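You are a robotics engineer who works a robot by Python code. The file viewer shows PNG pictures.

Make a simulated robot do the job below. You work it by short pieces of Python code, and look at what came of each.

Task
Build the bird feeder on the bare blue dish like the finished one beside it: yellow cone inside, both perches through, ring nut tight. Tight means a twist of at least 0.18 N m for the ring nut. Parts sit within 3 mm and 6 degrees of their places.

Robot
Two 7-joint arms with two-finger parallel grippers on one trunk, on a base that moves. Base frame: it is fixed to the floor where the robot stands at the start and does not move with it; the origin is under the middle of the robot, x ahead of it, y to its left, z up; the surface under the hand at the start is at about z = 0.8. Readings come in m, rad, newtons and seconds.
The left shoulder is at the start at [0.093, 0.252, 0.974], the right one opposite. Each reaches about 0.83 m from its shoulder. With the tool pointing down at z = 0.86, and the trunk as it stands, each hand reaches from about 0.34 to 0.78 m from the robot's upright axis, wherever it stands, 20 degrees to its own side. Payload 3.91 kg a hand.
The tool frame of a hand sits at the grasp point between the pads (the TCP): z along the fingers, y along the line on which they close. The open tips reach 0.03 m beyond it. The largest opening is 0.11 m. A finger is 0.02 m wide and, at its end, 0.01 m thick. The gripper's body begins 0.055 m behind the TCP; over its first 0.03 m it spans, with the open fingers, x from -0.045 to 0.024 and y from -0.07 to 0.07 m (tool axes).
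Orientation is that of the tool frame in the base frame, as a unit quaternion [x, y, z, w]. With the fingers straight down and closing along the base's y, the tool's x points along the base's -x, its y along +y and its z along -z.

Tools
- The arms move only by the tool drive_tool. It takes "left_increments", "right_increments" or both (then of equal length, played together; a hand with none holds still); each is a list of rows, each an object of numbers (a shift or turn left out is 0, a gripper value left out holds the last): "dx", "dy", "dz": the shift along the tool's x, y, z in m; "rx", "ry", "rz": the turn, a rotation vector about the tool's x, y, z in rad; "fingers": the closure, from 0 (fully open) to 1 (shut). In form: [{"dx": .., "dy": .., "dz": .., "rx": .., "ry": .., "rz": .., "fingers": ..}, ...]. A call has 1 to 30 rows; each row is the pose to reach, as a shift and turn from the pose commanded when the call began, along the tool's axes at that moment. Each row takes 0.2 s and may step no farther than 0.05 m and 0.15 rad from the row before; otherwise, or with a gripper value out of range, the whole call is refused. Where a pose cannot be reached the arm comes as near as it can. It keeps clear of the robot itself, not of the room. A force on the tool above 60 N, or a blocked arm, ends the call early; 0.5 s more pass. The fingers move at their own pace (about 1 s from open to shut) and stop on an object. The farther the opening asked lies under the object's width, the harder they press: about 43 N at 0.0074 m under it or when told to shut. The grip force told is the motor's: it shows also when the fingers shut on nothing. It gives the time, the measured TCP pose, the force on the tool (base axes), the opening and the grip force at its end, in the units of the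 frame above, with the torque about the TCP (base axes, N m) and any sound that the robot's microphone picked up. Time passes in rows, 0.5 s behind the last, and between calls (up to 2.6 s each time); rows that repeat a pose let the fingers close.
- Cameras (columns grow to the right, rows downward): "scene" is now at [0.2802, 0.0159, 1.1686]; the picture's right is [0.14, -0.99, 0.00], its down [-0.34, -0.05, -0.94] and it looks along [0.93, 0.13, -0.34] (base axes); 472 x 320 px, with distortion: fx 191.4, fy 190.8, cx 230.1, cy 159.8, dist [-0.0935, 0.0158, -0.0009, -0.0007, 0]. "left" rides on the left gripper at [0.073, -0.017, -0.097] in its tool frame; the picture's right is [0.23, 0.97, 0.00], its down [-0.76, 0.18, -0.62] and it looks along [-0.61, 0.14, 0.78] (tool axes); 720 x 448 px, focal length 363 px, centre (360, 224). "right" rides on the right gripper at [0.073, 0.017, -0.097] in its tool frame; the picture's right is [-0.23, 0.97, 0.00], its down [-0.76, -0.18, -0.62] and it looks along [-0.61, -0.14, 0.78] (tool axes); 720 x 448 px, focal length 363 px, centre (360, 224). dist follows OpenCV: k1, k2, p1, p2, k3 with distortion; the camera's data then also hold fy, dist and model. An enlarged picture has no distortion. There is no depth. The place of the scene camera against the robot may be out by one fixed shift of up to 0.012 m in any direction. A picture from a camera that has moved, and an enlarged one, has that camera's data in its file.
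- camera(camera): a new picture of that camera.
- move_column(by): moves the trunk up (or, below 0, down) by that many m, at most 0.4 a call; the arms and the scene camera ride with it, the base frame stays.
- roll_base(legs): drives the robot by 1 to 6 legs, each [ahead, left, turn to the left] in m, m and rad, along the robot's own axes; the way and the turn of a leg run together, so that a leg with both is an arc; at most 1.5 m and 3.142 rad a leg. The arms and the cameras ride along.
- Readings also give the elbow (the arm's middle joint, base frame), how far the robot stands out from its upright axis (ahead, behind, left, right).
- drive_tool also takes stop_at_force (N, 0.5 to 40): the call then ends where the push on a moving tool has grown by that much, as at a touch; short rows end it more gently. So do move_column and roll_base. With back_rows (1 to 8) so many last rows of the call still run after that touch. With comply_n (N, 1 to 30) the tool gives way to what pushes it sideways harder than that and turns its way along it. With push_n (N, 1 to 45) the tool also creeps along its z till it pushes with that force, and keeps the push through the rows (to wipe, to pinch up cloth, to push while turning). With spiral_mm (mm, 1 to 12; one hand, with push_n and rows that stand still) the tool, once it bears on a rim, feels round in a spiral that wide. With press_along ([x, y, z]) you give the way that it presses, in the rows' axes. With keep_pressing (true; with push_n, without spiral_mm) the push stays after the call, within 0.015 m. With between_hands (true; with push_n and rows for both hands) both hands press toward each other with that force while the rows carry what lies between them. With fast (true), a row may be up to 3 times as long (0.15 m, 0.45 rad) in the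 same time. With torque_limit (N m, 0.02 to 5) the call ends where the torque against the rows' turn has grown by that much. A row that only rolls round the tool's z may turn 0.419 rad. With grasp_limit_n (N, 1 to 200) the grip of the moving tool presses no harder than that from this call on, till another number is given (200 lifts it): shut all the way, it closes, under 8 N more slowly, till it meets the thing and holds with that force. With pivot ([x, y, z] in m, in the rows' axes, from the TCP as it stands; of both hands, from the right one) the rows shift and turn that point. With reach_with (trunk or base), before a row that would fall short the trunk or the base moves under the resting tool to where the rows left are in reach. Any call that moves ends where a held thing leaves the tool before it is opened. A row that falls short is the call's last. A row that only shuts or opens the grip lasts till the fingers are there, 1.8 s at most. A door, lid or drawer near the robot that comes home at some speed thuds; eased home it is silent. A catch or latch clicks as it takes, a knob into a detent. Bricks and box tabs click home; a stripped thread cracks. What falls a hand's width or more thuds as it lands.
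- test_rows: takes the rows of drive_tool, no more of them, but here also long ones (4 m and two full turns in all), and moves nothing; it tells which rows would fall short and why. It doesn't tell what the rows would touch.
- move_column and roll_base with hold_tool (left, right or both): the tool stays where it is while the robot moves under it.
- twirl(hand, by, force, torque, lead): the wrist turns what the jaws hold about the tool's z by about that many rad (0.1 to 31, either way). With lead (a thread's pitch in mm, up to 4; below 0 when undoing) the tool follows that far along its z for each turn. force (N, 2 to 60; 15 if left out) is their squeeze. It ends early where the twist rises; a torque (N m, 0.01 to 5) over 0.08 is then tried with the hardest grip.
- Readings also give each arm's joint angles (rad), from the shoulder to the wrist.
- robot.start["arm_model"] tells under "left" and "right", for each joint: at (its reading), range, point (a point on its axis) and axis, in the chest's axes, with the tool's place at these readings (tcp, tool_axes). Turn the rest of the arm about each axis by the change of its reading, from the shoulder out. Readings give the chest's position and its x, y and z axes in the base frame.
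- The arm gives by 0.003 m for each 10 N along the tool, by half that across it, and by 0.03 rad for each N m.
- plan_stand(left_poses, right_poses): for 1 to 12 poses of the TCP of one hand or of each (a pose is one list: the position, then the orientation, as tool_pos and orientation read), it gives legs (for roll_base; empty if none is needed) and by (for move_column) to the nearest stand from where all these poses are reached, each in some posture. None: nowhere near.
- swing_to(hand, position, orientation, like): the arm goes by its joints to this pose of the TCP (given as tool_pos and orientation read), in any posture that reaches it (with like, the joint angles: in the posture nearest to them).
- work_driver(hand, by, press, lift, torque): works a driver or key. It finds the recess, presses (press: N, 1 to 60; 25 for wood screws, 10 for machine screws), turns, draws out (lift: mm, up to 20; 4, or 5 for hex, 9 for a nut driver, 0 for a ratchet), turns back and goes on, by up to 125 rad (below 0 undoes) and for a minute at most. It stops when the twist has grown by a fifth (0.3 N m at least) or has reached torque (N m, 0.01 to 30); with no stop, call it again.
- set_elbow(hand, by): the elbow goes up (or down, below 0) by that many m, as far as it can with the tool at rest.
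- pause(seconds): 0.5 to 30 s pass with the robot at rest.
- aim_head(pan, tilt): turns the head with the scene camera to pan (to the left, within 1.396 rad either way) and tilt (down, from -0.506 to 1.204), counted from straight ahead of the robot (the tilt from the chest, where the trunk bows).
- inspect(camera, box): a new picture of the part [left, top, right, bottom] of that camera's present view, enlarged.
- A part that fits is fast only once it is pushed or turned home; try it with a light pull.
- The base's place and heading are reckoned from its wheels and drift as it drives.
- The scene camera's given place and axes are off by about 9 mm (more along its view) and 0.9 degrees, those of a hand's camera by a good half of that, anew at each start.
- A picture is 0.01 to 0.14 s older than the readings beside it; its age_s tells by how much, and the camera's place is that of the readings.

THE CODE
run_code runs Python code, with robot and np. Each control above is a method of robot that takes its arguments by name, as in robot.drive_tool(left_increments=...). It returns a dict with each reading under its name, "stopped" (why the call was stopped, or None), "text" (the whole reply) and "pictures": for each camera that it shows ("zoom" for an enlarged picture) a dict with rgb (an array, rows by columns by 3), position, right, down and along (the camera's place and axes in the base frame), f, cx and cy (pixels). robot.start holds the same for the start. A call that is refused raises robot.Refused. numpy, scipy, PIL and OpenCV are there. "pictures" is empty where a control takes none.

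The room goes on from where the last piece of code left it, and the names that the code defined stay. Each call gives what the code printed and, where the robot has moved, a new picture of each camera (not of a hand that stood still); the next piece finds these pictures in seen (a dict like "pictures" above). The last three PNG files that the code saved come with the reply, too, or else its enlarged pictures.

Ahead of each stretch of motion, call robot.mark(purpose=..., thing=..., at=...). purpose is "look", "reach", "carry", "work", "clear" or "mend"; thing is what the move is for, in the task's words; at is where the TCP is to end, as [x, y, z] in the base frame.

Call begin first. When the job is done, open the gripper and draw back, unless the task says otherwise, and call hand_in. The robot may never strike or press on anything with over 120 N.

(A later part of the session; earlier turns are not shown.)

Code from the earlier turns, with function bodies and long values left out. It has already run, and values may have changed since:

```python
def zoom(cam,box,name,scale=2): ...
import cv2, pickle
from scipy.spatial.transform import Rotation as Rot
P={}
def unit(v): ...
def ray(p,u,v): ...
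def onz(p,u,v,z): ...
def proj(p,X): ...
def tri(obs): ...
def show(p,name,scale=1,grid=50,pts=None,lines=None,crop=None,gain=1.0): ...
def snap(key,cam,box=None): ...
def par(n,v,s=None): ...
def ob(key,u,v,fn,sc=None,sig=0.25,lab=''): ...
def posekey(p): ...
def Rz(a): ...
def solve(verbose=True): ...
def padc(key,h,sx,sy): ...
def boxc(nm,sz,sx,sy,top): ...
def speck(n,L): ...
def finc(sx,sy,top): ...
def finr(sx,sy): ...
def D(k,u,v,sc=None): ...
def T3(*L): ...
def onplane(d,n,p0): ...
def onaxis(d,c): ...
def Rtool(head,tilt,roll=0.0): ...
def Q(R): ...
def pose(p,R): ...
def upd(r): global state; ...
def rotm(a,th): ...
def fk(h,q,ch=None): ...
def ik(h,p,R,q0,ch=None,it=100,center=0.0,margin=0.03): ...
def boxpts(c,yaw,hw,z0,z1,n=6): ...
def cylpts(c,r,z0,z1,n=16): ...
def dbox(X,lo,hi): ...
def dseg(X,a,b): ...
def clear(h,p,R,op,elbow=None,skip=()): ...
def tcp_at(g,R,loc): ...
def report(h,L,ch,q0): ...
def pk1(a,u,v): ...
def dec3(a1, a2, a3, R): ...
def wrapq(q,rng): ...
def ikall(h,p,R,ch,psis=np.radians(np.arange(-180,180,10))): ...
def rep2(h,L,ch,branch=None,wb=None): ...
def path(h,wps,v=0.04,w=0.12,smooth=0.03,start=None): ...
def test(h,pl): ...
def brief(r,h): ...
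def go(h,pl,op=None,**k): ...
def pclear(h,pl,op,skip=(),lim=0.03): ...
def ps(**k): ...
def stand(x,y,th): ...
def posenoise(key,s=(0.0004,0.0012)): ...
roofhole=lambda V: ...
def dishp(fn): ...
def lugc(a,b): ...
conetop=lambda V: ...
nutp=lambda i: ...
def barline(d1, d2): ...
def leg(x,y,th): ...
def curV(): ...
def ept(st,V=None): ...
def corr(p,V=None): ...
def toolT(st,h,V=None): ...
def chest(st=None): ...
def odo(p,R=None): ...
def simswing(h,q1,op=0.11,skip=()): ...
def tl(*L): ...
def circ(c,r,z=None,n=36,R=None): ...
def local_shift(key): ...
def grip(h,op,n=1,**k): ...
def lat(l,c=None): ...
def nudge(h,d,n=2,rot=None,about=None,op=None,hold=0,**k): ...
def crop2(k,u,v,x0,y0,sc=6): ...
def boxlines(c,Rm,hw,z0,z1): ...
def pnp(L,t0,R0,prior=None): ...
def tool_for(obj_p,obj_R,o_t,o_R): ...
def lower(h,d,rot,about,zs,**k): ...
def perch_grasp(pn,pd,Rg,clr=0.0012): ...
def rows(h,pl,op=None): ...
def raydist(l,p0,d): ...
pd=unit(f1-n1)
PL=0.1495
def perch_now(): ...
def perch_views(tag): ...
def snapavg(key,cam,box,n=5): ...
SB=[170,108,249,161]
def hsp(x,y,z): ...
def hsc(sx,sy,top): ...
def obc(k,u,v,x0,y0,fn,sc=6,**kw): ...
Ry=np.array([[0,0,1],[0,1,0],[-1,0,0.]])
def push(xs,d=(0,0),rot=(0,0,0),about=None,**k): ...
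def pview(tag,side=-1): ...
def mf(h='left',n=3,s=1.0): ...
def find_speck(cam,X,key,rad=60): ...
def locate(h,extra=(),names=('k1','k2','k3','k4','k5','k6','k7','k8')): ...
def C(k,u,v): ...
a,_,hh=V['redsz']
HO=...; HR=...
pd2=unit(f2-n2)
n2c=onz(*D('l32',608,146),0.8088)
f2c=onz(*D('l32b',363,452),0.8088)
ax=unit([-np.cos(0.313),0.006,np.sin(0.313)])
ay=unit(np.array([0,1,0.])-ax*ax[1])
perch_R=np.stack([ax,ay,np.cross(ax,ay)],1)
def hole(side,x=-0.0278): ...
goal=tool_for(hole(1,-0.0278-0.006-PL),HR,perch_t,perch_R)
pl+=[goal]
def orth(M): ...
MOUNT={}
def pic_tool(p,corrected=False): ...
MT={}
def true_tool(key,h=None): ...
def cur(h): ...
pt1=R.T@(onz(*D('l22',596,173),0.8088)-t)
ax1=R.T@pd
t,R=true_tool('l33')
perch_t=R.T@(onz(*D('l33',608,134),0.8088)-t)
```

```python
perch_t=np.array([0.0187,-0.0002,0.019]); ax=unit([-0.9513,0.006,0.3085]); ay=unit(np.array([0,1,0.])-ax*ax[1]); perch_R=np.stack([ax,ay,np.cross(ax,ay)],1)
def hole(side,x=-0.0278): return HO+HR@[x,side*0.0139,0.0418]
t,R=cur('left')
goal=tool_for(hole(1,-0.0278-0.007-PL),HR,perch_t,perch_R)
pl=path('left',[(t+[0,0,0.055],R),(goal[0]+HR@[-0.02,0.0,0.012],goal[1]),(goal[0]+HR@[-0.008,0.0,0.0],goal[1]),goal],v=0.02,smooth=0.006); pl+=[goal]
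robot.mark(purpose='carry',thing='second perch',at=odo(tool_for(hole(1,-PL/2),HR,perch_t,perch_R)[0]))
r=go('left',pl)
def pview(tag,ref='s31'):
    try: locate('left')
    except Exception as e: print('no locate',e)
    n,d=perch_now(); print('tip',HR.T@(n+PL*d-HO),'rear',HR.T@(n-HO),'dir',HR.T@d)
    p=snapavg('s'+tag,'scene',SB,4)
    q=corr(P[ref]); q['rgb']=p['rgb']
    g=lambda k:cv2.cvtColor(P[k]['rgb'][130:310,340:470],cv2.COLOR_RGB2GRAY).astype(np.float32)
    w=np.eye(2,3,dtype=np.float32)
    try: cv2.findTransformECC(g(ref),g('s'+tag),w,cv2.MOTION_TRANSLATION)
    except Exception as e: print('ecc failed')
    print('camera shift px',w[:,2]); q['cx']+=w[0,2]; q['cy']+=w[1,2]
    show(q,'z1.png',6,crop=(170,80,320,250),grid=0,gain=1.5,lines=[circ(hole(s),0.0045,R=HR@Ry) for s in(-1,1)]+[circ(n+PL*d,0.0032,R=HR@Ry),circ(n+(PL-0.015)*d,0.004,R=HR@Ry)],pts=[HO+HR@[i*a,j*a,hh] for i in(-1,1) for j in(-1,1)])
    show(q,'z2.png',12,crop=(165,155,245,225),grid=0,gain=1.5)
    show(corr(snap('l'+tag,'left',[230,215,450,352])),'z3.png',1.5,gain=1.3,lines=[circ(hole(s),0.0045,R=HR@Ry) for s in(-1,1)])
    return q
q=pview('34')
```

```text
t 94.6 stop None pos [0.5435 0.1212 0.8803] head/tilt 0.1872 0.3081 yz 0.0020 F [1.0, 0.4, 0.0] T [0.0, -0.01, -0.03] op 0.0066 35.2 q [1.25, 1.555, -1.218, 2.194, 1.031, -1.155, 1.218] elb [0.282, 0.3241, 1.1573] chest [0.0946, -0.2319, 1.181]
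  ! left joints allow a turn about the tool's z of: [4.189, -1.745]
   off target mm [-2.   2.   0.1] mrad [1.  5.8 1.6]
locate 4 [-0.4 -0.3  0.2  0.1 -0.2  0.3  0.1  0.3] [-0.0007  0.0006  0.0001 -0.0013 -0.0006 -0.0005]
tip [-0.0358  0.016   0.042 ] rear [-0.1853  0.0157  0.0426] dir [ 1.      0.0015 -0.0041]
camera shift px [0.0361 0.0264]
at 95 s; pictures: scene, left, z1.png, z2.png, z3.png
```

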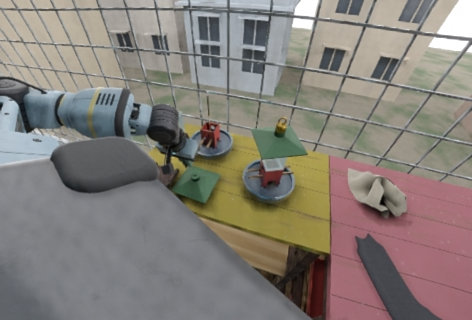

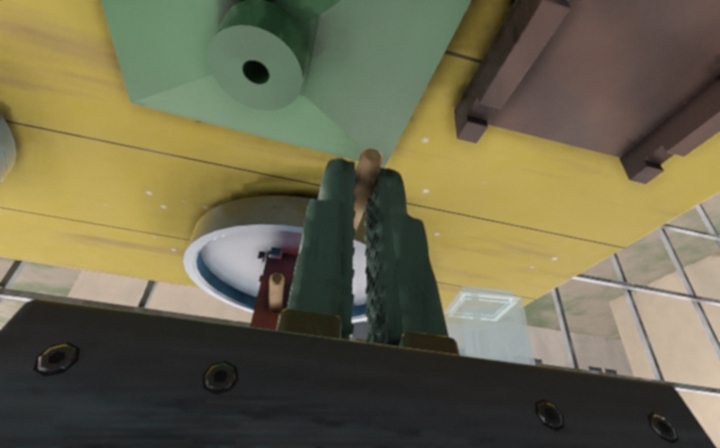

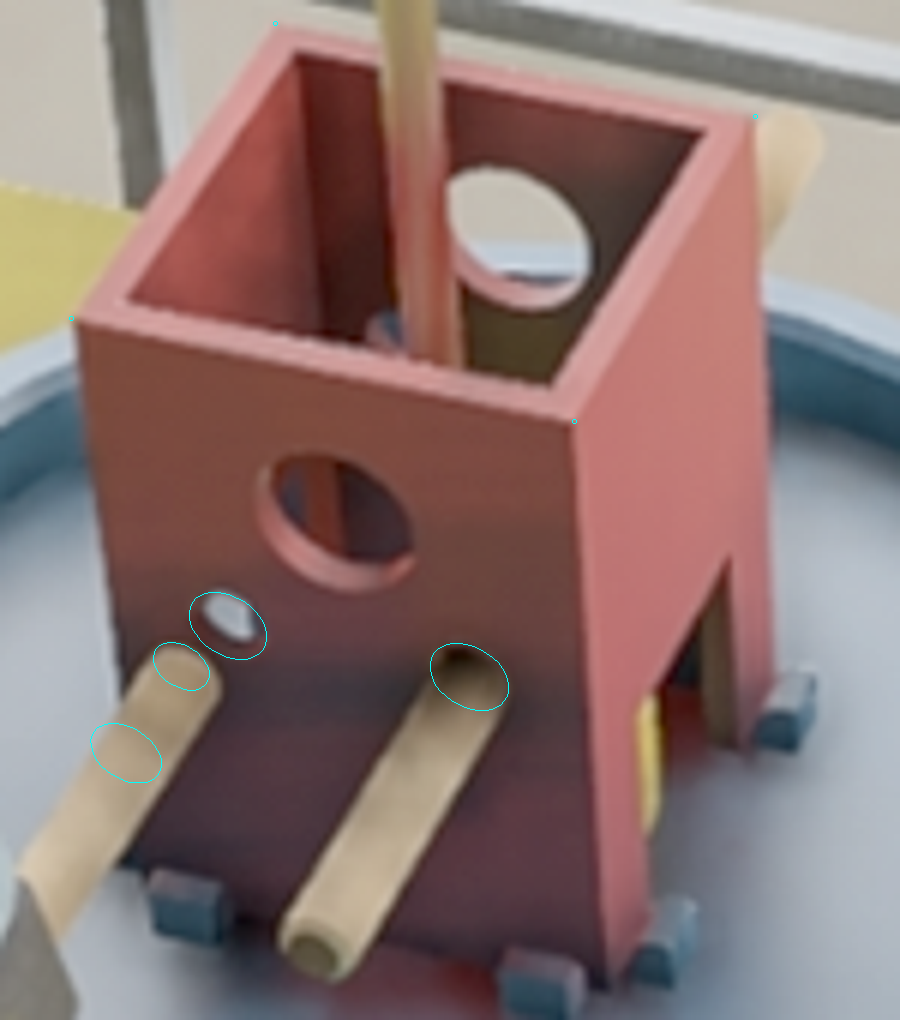

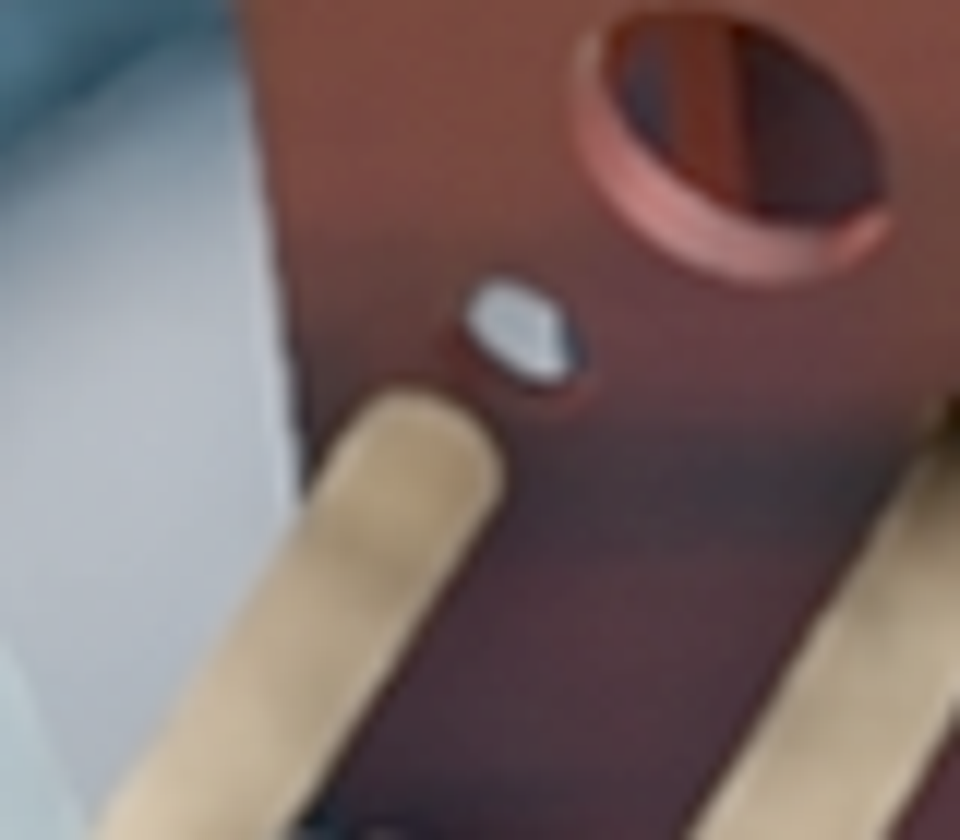

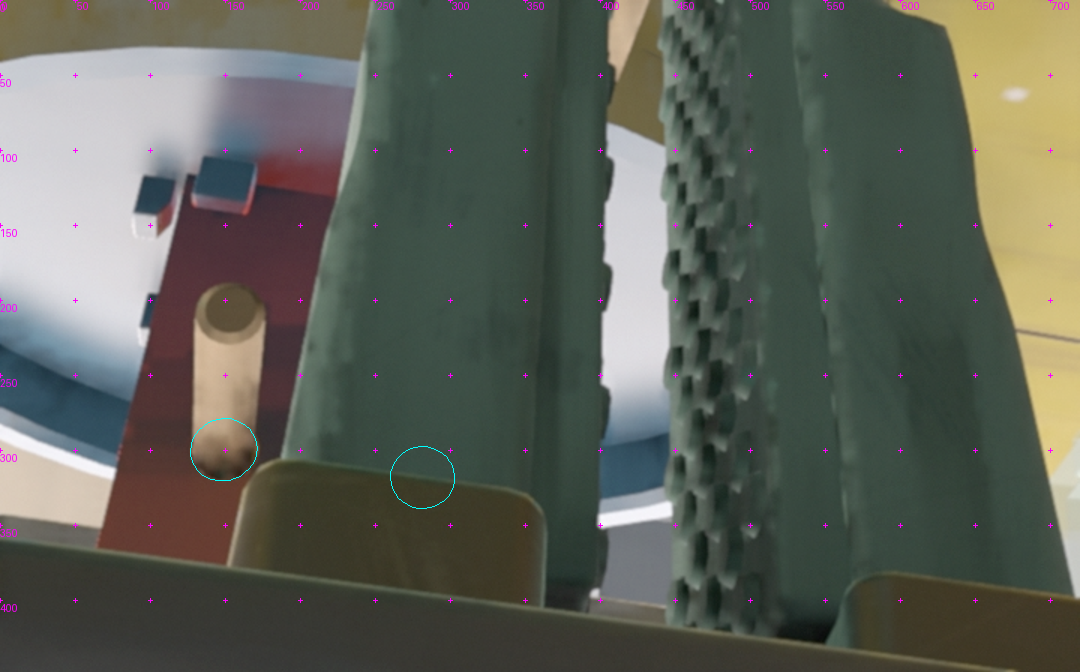

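```python
X,e=T3(('l34',230,308),C('s31',314,956)); print('perch1 rear',HR.T@(X-HO),e)
n,d=perch_now()
print([round(raydist(l,n,d)*1000,2) for l in [crop2('s31',u,v,165,155,12) for u,v in[(330,462),(492,510),(110,812),(305,815)]]])
r=push([0.002,0.004,0.0055,0.0055],(-0.0015,0.0003),rot=(0,-0.006,0),about=n+PL*d)
q=pview('35')
```

```text
perch1 rear [-0.0731 -0.0143  0.0411] [0.14, 0.14]
[np.float64(-3.25), np.float64(5.29), np.float64(-3.07), np.float64(5.45)]
t 95.7 stop None pos [0.5506 0.12   0.8792] head/tilt 0.1876 0.3185 yz 0.0043 F [0.1, 0.4, -0.7] T [-0.01, -0.02, -0.02] op 0.0066 34.9 q [1.25, 1.538, -1.215, 2.18, 1.021, -1.162, 1.218] elb [0.2885, 0.3206, 1.1547] chest [0.0945, -0.2319, 1.181]
  ! left joints allow a turn about the tool's z of: [4.189, -1.745]
   off target mm [ 0.8 -0.4 -1.1] mrad [ 3.3 -2.4  0.5]
locate 4 [-0.3 -0.4  0.5  0.1 -0.   0.4 -0.3  0. ] [-0.0002 -0.0001 -0.0006 -0.0002 -0.0004 -0.0001]
tip [-0.0299  0.0137  0.0419] rear [-0.1794  0.0135  0.0411] dir [1.     0.0017 0.0052]
camera shift px [0.1031 0.0436]
at 96 s; pictures: scene, left, z1.png, z2.png, z3.png
```

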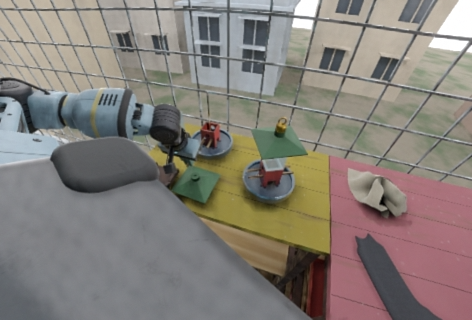

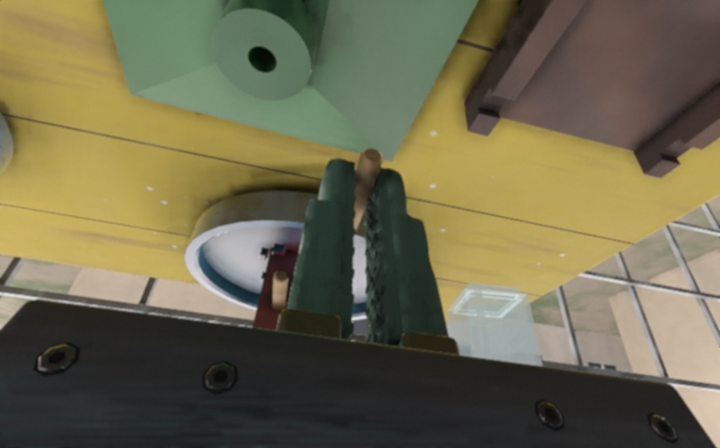

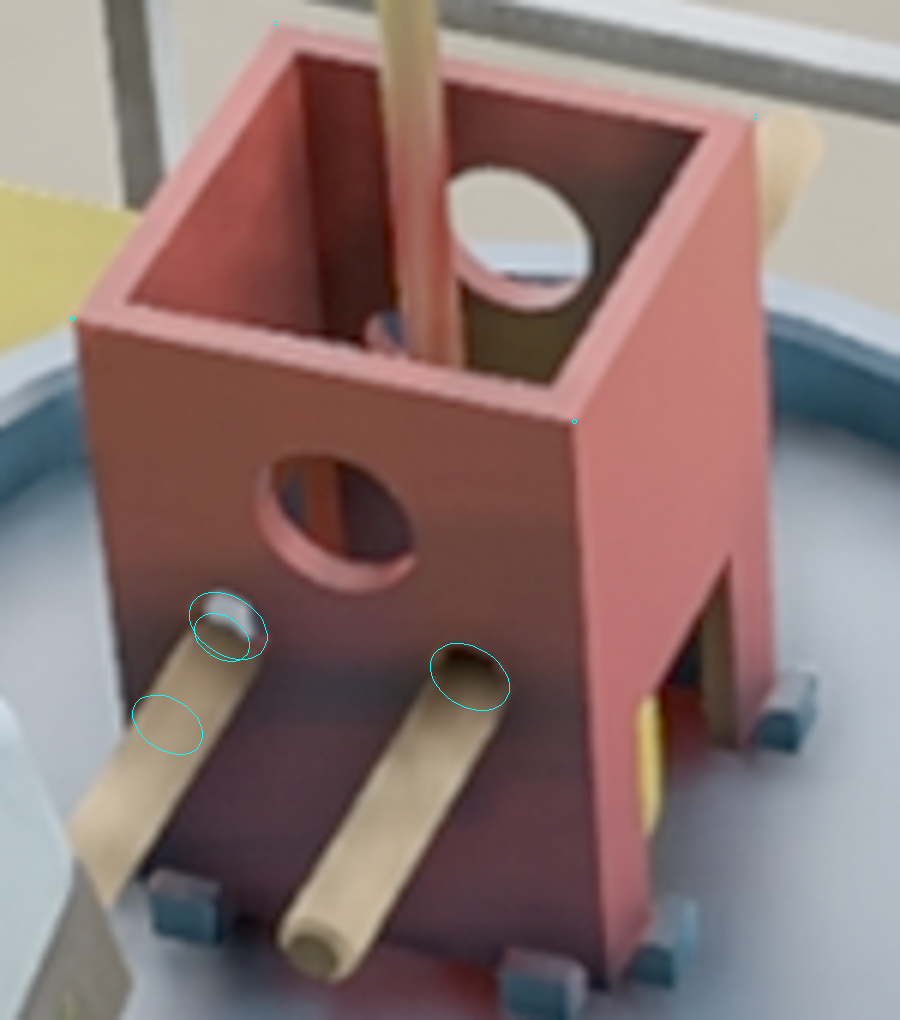

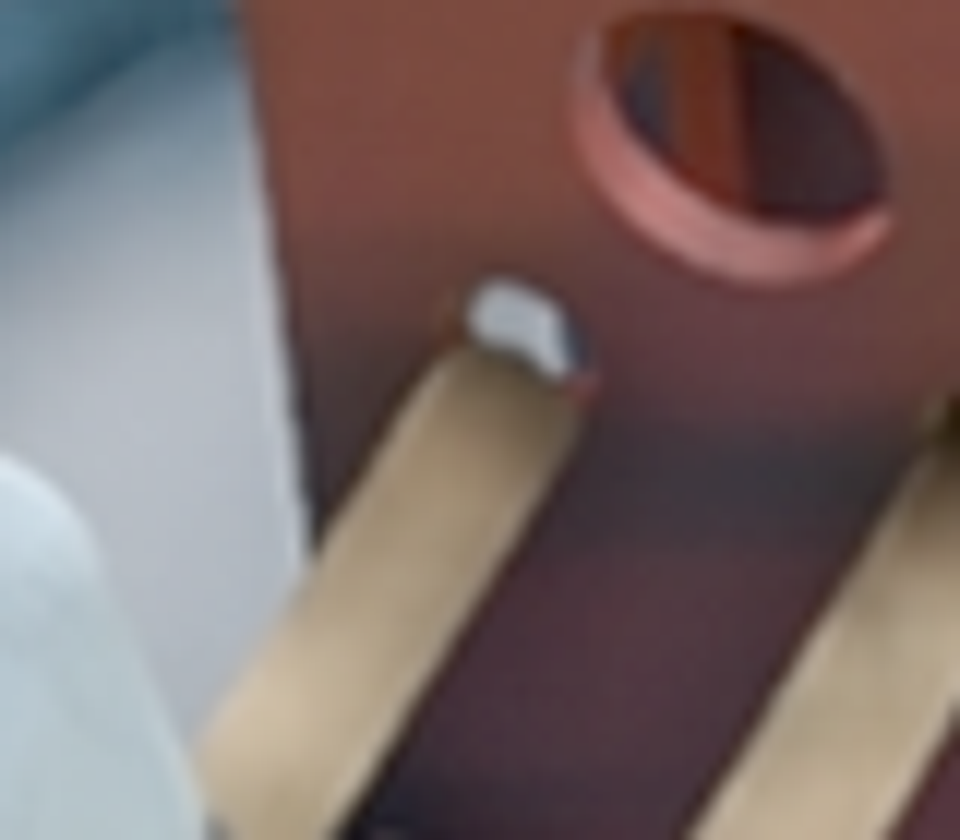

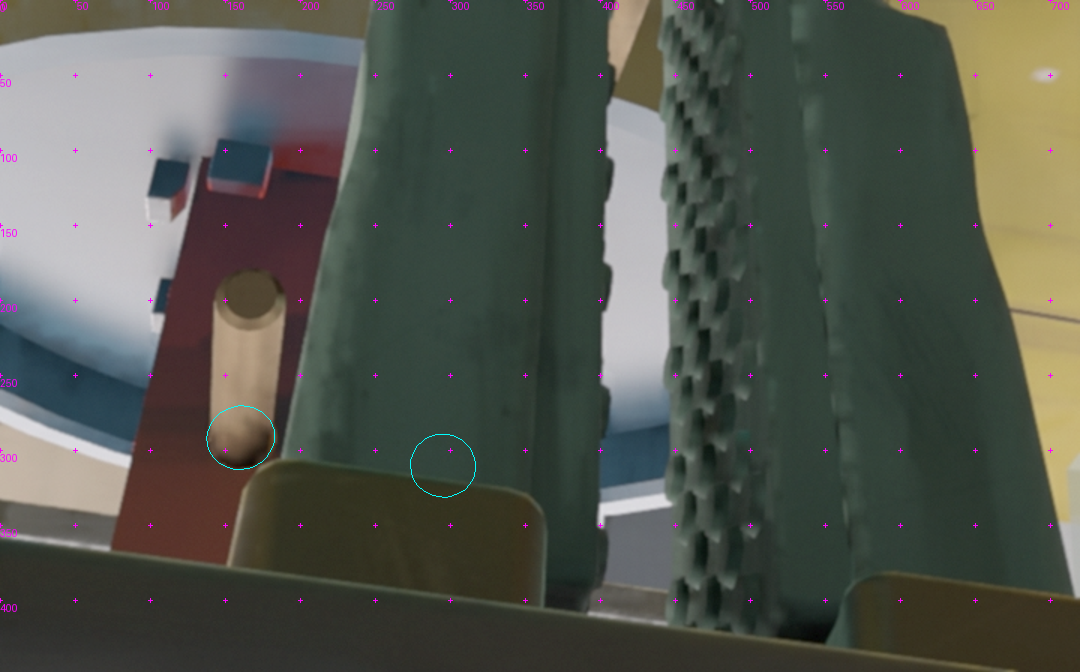

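```python
perch_R=perch_R@Rot.from_rotvec([0,0.0065,-0.003]).as_matrix(); PL=0.1492
r=push([0.0,0.001,0.0025,0.004,0.0055,0.007,0.009],(0.0005,0.0010),stop_at_force=2.5)
q=pview('36')
```

```text
t 97.6 stop None pos [0.5588 0.121  0.8805] head/tilt 0.1869 0.3186 yz 0.0055 F [0.4, 0.3, -0.4] T [0.02, 0.05, 0.02] op 0.0066 35.0 q [1.258, 1.522, -1.203, 2.149, 1.038, -1.169, 1.192] elb [0.2903, 0.3204, 1.1503] chest [0.0945, -0.2318, 1.181]
  ! left joints allow a turn about the tool's z of: [4.189, -1.745]
   off target mm [-0.1 -0.9 -0.1] mrad [ 1.3  0.4 -0.4]
locate 4 [-0.4 -0.1  0.4  0.1 -0.1  0.1 -0.   0.3] [-0.0003  0.0008  0.     -0.0012 -0.0002 -0.0007]
tip [-0.0209  0.0128  0.0428] rear [-0.1701  0.0131  0.0428] dir [ 1.     -0.0014 -0.0001]
camera shift px [0.154  0.0611]
at 98 s; pictures: scene, left, z1.png, z2.png, z3.png
```

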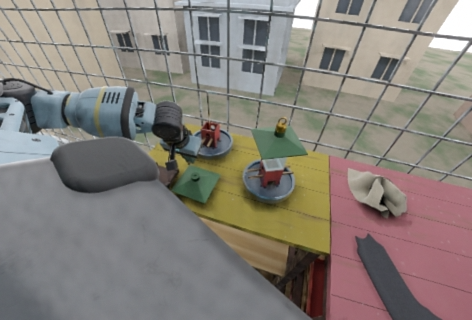

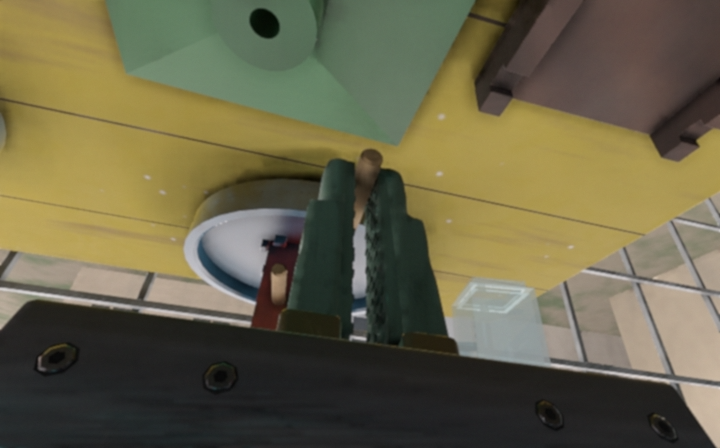

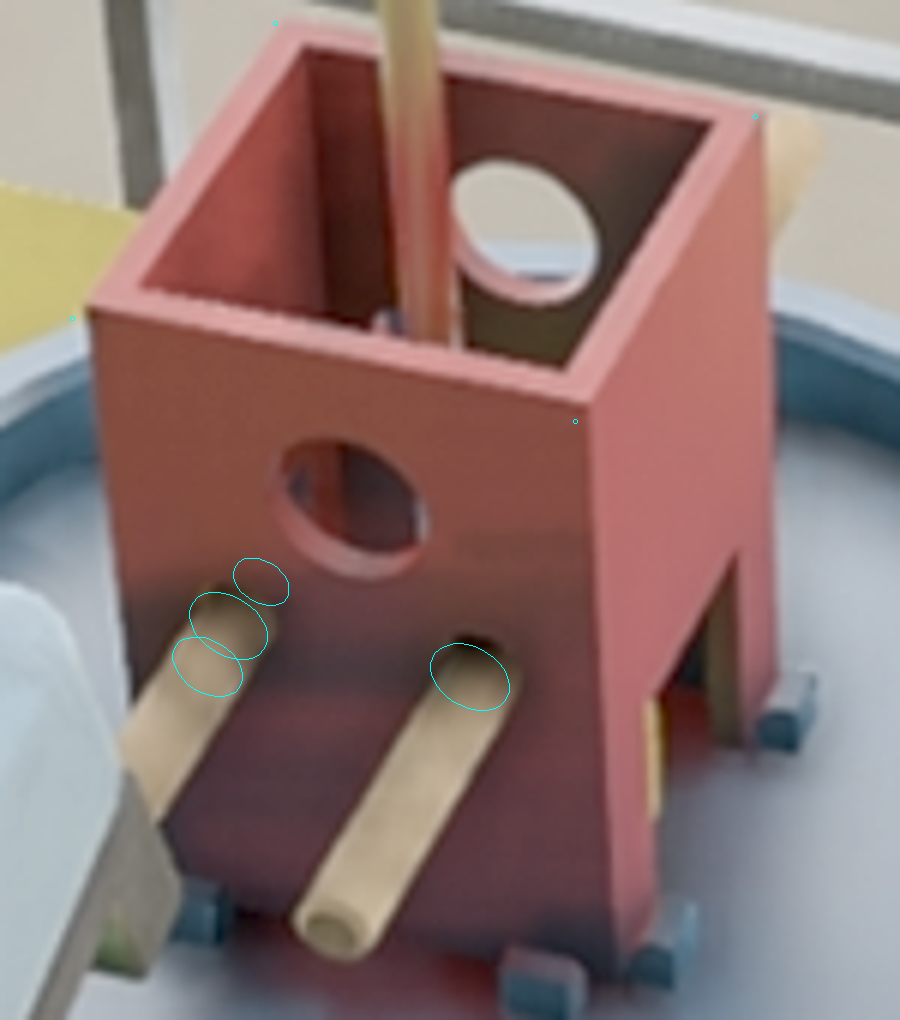

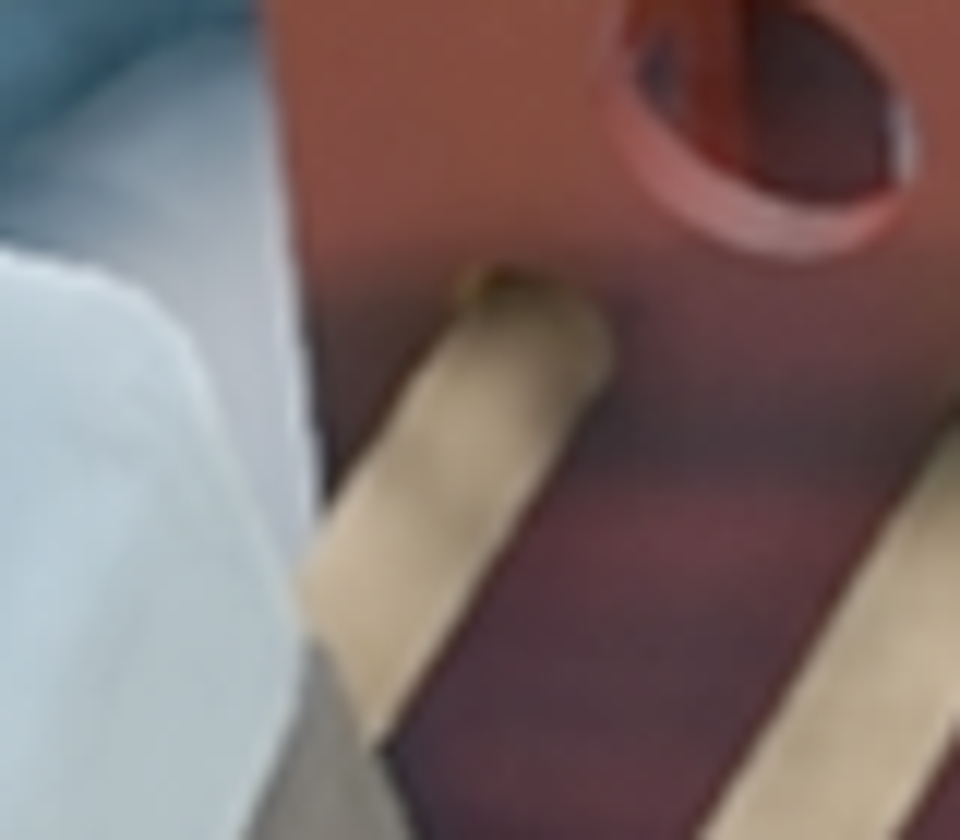

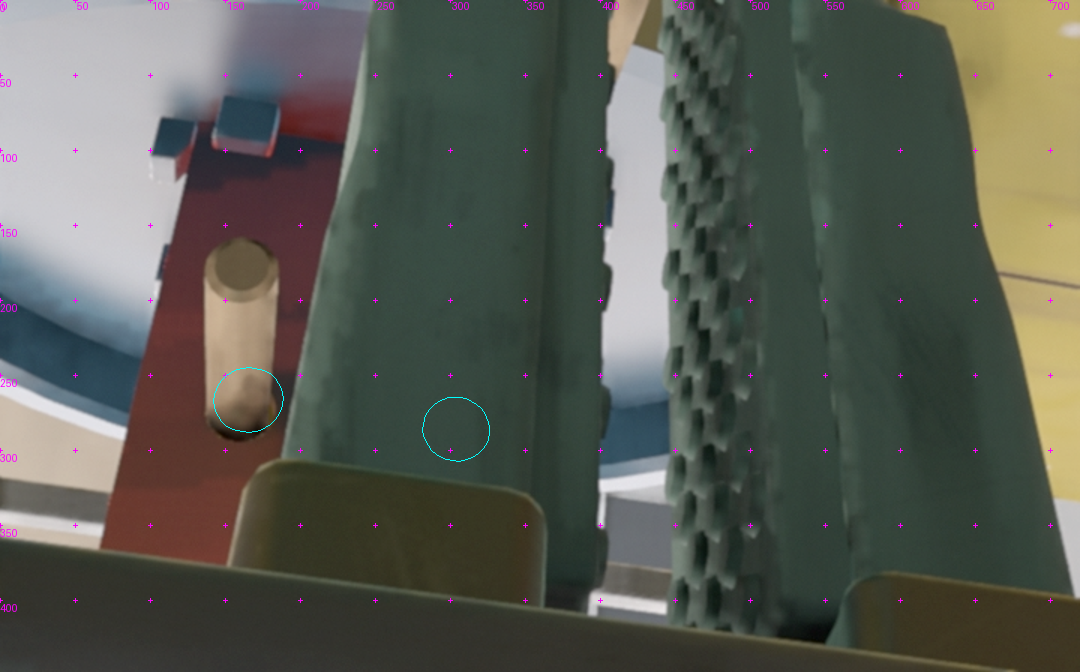

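```python
r=push([0.001,0.004,0.009,0.014,0.019,0.024,0.029,0.034,0.039,0.042],(0.0005,-0.0010),stop_at_force=3)
q=pview('37')
```

```text
t 100.2 stop None pos [0.5995 0.1311 0.8804] head/tilt 0.1939 0.3187 yz 0.0032 F [0.7, -1.1, 0.3] T [0.01, 0.09, -0.02] op 0.0066 34.6 q [1.279, 1.445, -1.169, 1.993, 1.086, -1.183, 1.087] elb [0.311, 0.3106, 1.1364] chest [0.0946, -0.2319, 1.181]
  ! left joints allow a turn about the tool's z of: [4.014, -1.92]
   off target mm [-1.1  1.6  0.2] mrad [-2.1  0.9  6.7]
locate 6 [-0.5 -0.3  0.3  0.2 -0.2  0.1 -0.1  0.3  0.4  0.1  0.1 -0.1] [-0.0007  0.     -0.0001 -0.0009 -0.     -0.0003]
tip [0.0205 0.0154 0.0421] rear [-0.1287  0.0145  0.0422] dir [ 1.      0.0055 -0.0006]
camera shift px [0.0985 0.0174]
at 100 s; pictures: scene, left, z1.png, z2.png, z3.png
```

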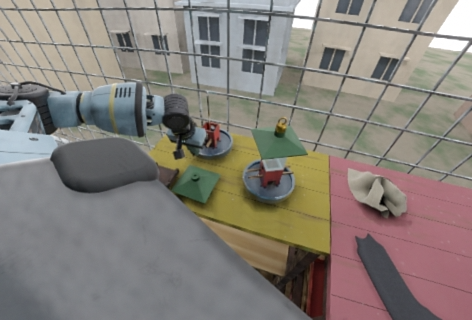

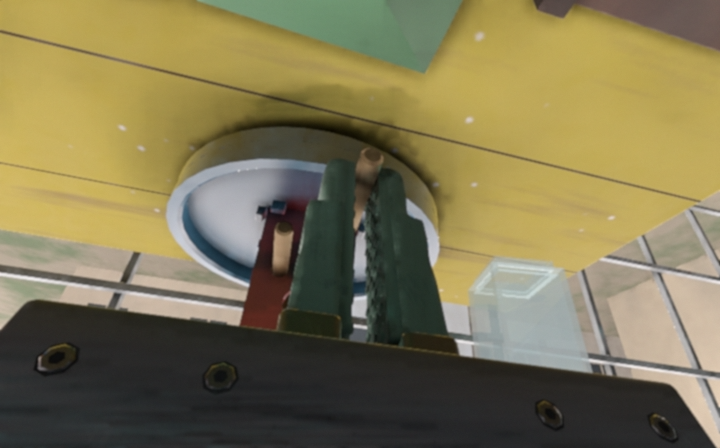

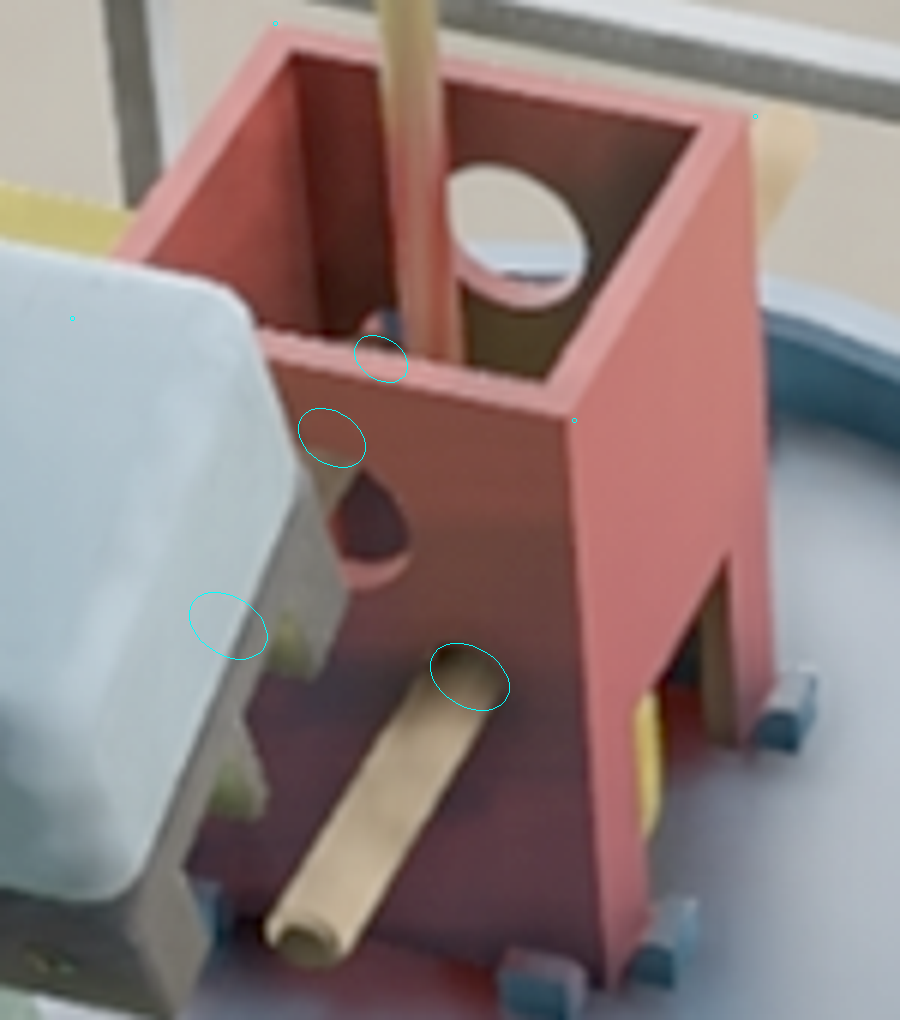

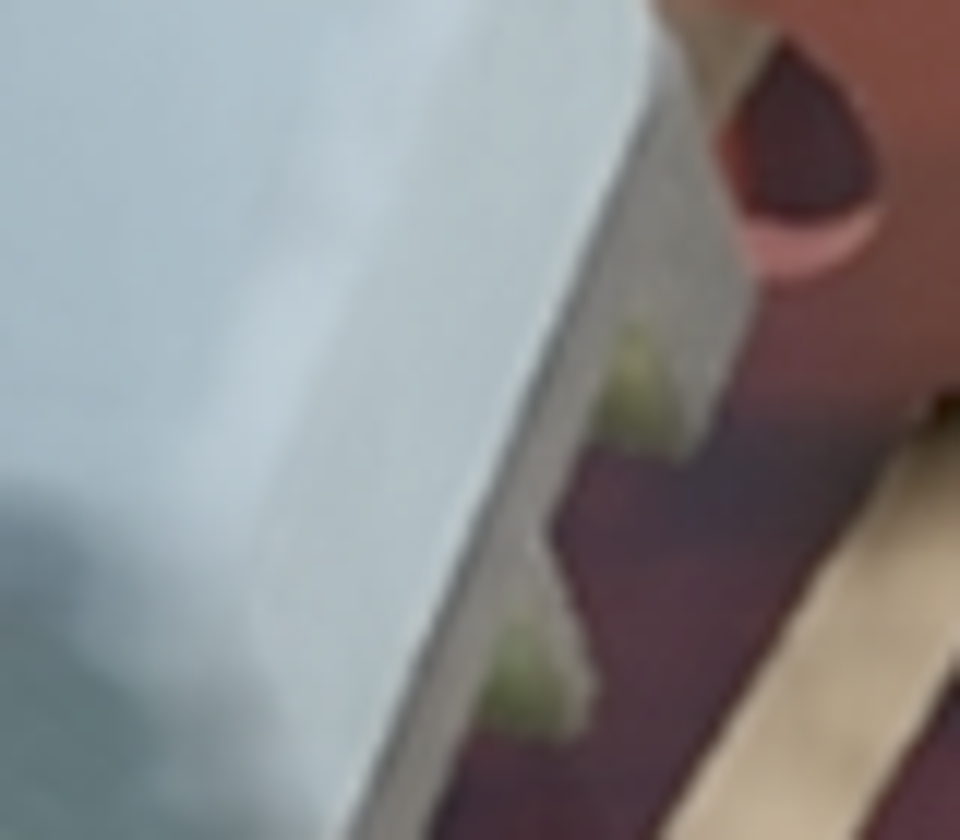

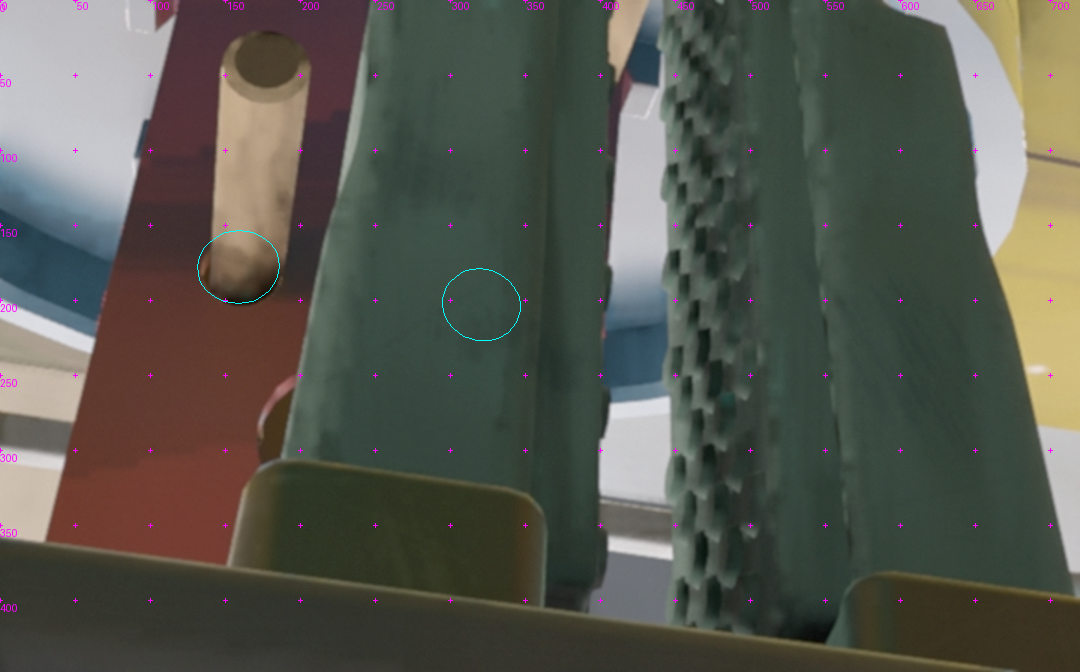

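```python
print('perch1 rear',HR.T@(onz(*D('l37',266,59),HO[2]+0.0411)-HO),T3(('l37',266,59),C('s31',308,942))[0]-HO)
r=push([0.001,0.0025,0.004,0.0055,0.007,0.009,0.011,0.011,0.011],(-0.0007,-0.0001),stop_at_force=2.5)
q=pview('38')
```

```text
perch1 rear [-0.0718 -0.0129  0.0411] [-0.0675 -0.0262  0.0408]
t 102.2 stop None pos [0.6106 0.1323 0.8781] head/tilt 0.1938 0.3181 yz 0.0031 F [-0.2, 0.7, -0.7] T [0.0, 0.01, -0.02] op 0.0066 34.6 q [1.286, 1.419, -1.161, 1.948, 1.091, -1.189, 1.061] elb [0.321, 0.3059, 1.1322] chest [0.0945, -0.2319, 1.181]
  ! left_mean force: [-0.11, 0.08, -0.19]
  ! right_mean force: [-0.03, 0.25, -0.09]
  ! left joints allow a turn about the tool's z of: [4.014, -1.92]
   off target mm [-0.1  0.5 -2.4] mrad [-0.3  1.4 -0.3]
locate 6 [-0.1 -1.1  0.3  0.2 -0.7  0.6 -0.4  0.4  0.2  0.3  0.3  0.5] [-0.0006  0.0008 -0.0006 -0.0032 -0.     -0.0005]
tip [0.0318 0.0148 0.0411] rear [-0.1174  0.0139  0.0409] dir [1.     0.0056 0.0012]
camera shift px [0.1272 0.0599]
at 102 s; pictures: scene, left, z1.png, z2.png, z3.png
```

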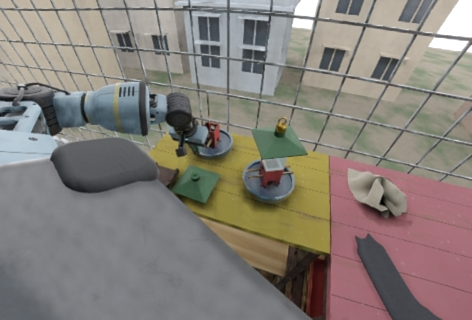

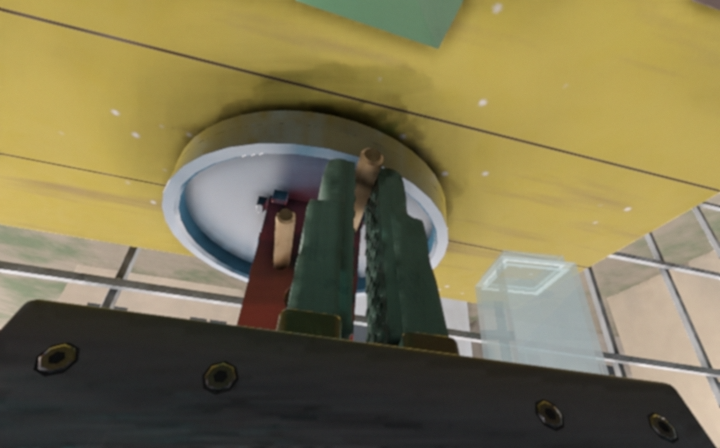

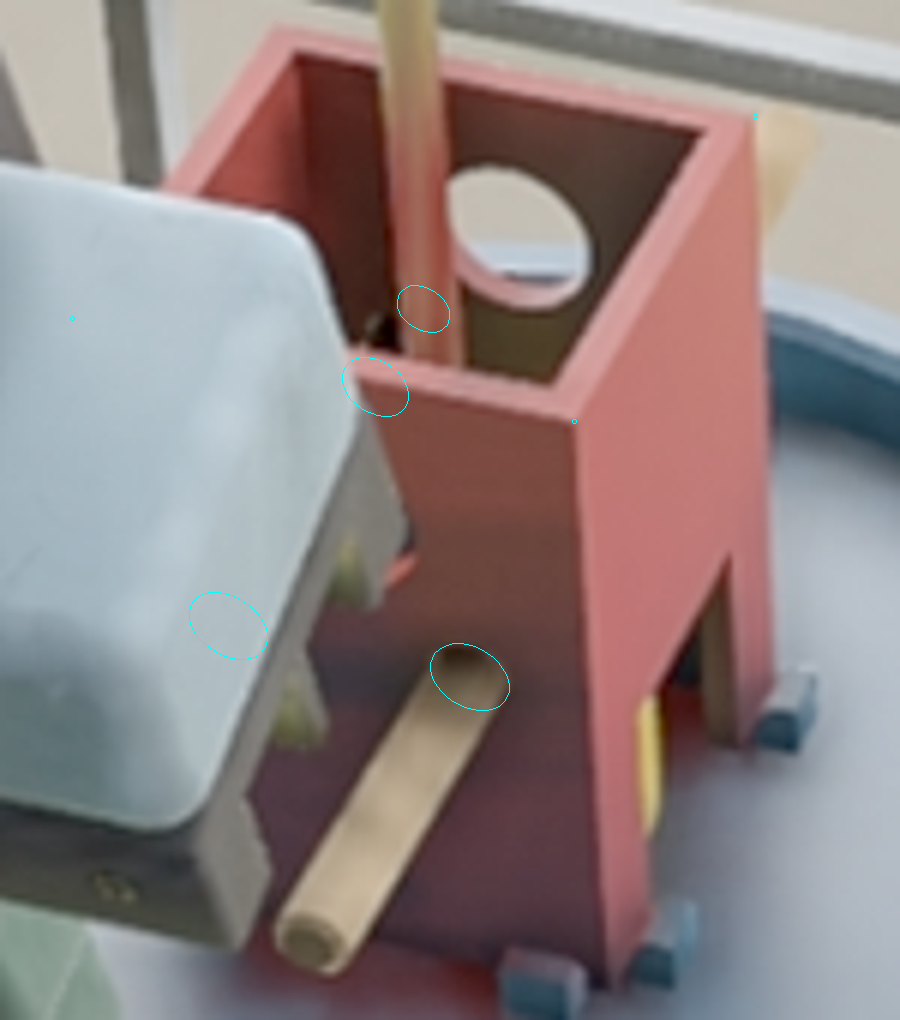

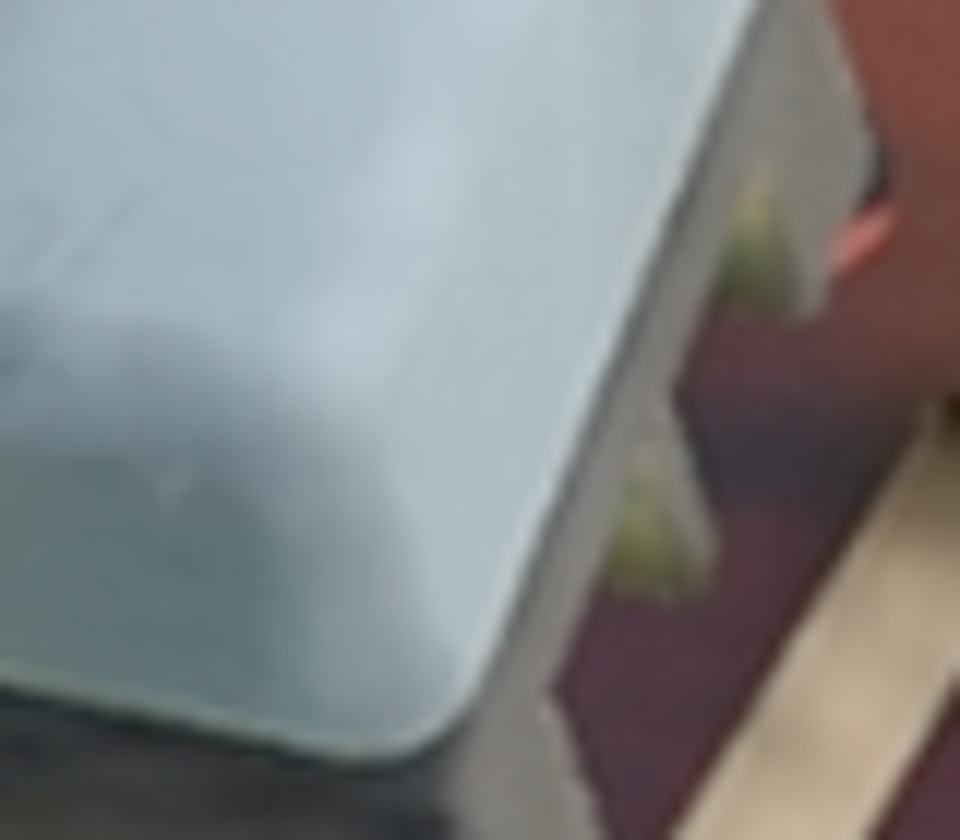

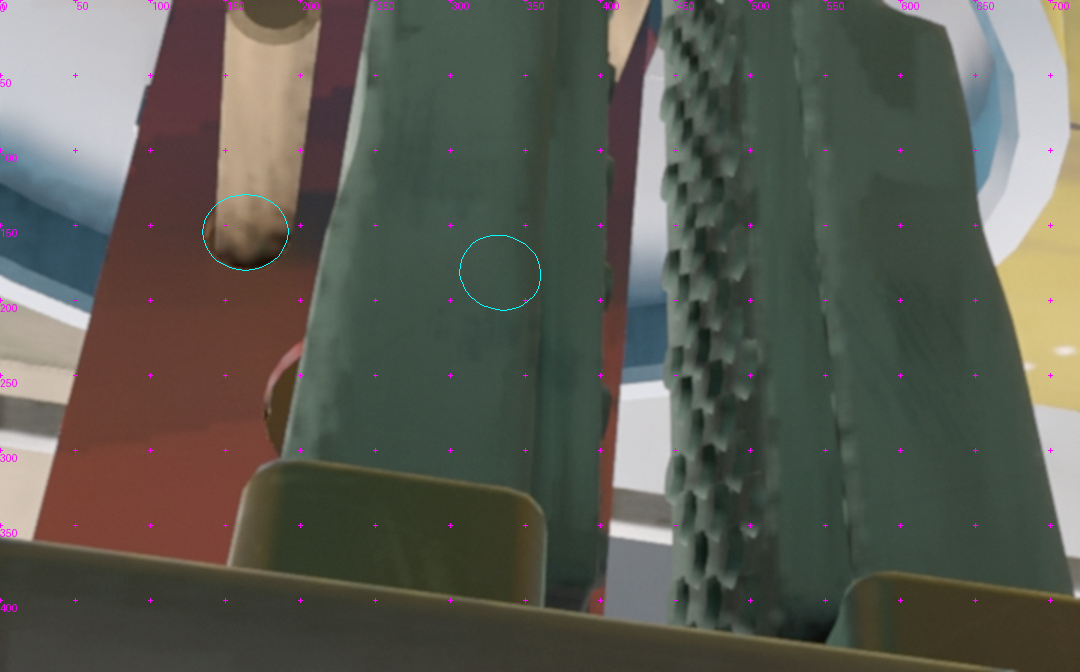

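```python
t,R=cur('left')
xs=[0.002,0.006,0.011,0.016,0.021,0.026,0.031,0.036,0.0395,0.0415,0.0415,0.0415]
r=go('left',[(t+HR@[x,-0.012*x,0.0002],R) for x in xs],stop_at_force=4)
q=pview('39')
show(snap('l39b','left',[220,100,460,250]),'z2.png',1.5,gain=1.2)
```

```text
t 104.8 stop None pos [0.6508 0.1391 0.8794] head/tilt 0.1947 0.3184 yz 0.0035 F [-0.1, -0.2, 1.0] T [0.0, 0.02, 0.0] op 0.0066 34.8 q [1.375, 1.339, -1.201, 1.787, 1.126, -1.197, 0.96] elb [0.3377, 0.292, 1.1218] chest [0.0947, -0.2319, 1.1805]
  ! left_mean force: [-0.2, -0.81, -0.21]
  ! right_mean force: [-0.18, 0.17, 0.06]
  ! left joints allow a turn about the tool's z of: [4.014, -2.094]
   off target mm [-0.9 -0.2 -0.2] mrad [-0.5  2.9  0.4]
locate 5 [-0.4 -0.3 -0.1  0.4 -0.1  0.2  0.5  0.2  0.  -0.2] [-0.0005 -0.0001 -0.0003 -0.0011 -0.0001  0.0002]
tip [0.0722 0.0138 0.0411] rear [-0.077   0.0129  0.0412] dir [ 1.      0.006  -0.0007]
camera shift px [-0.2724 -0.4038]
at 105 s; pictures: scene, left, z1.png, z3.png, z2.png
```

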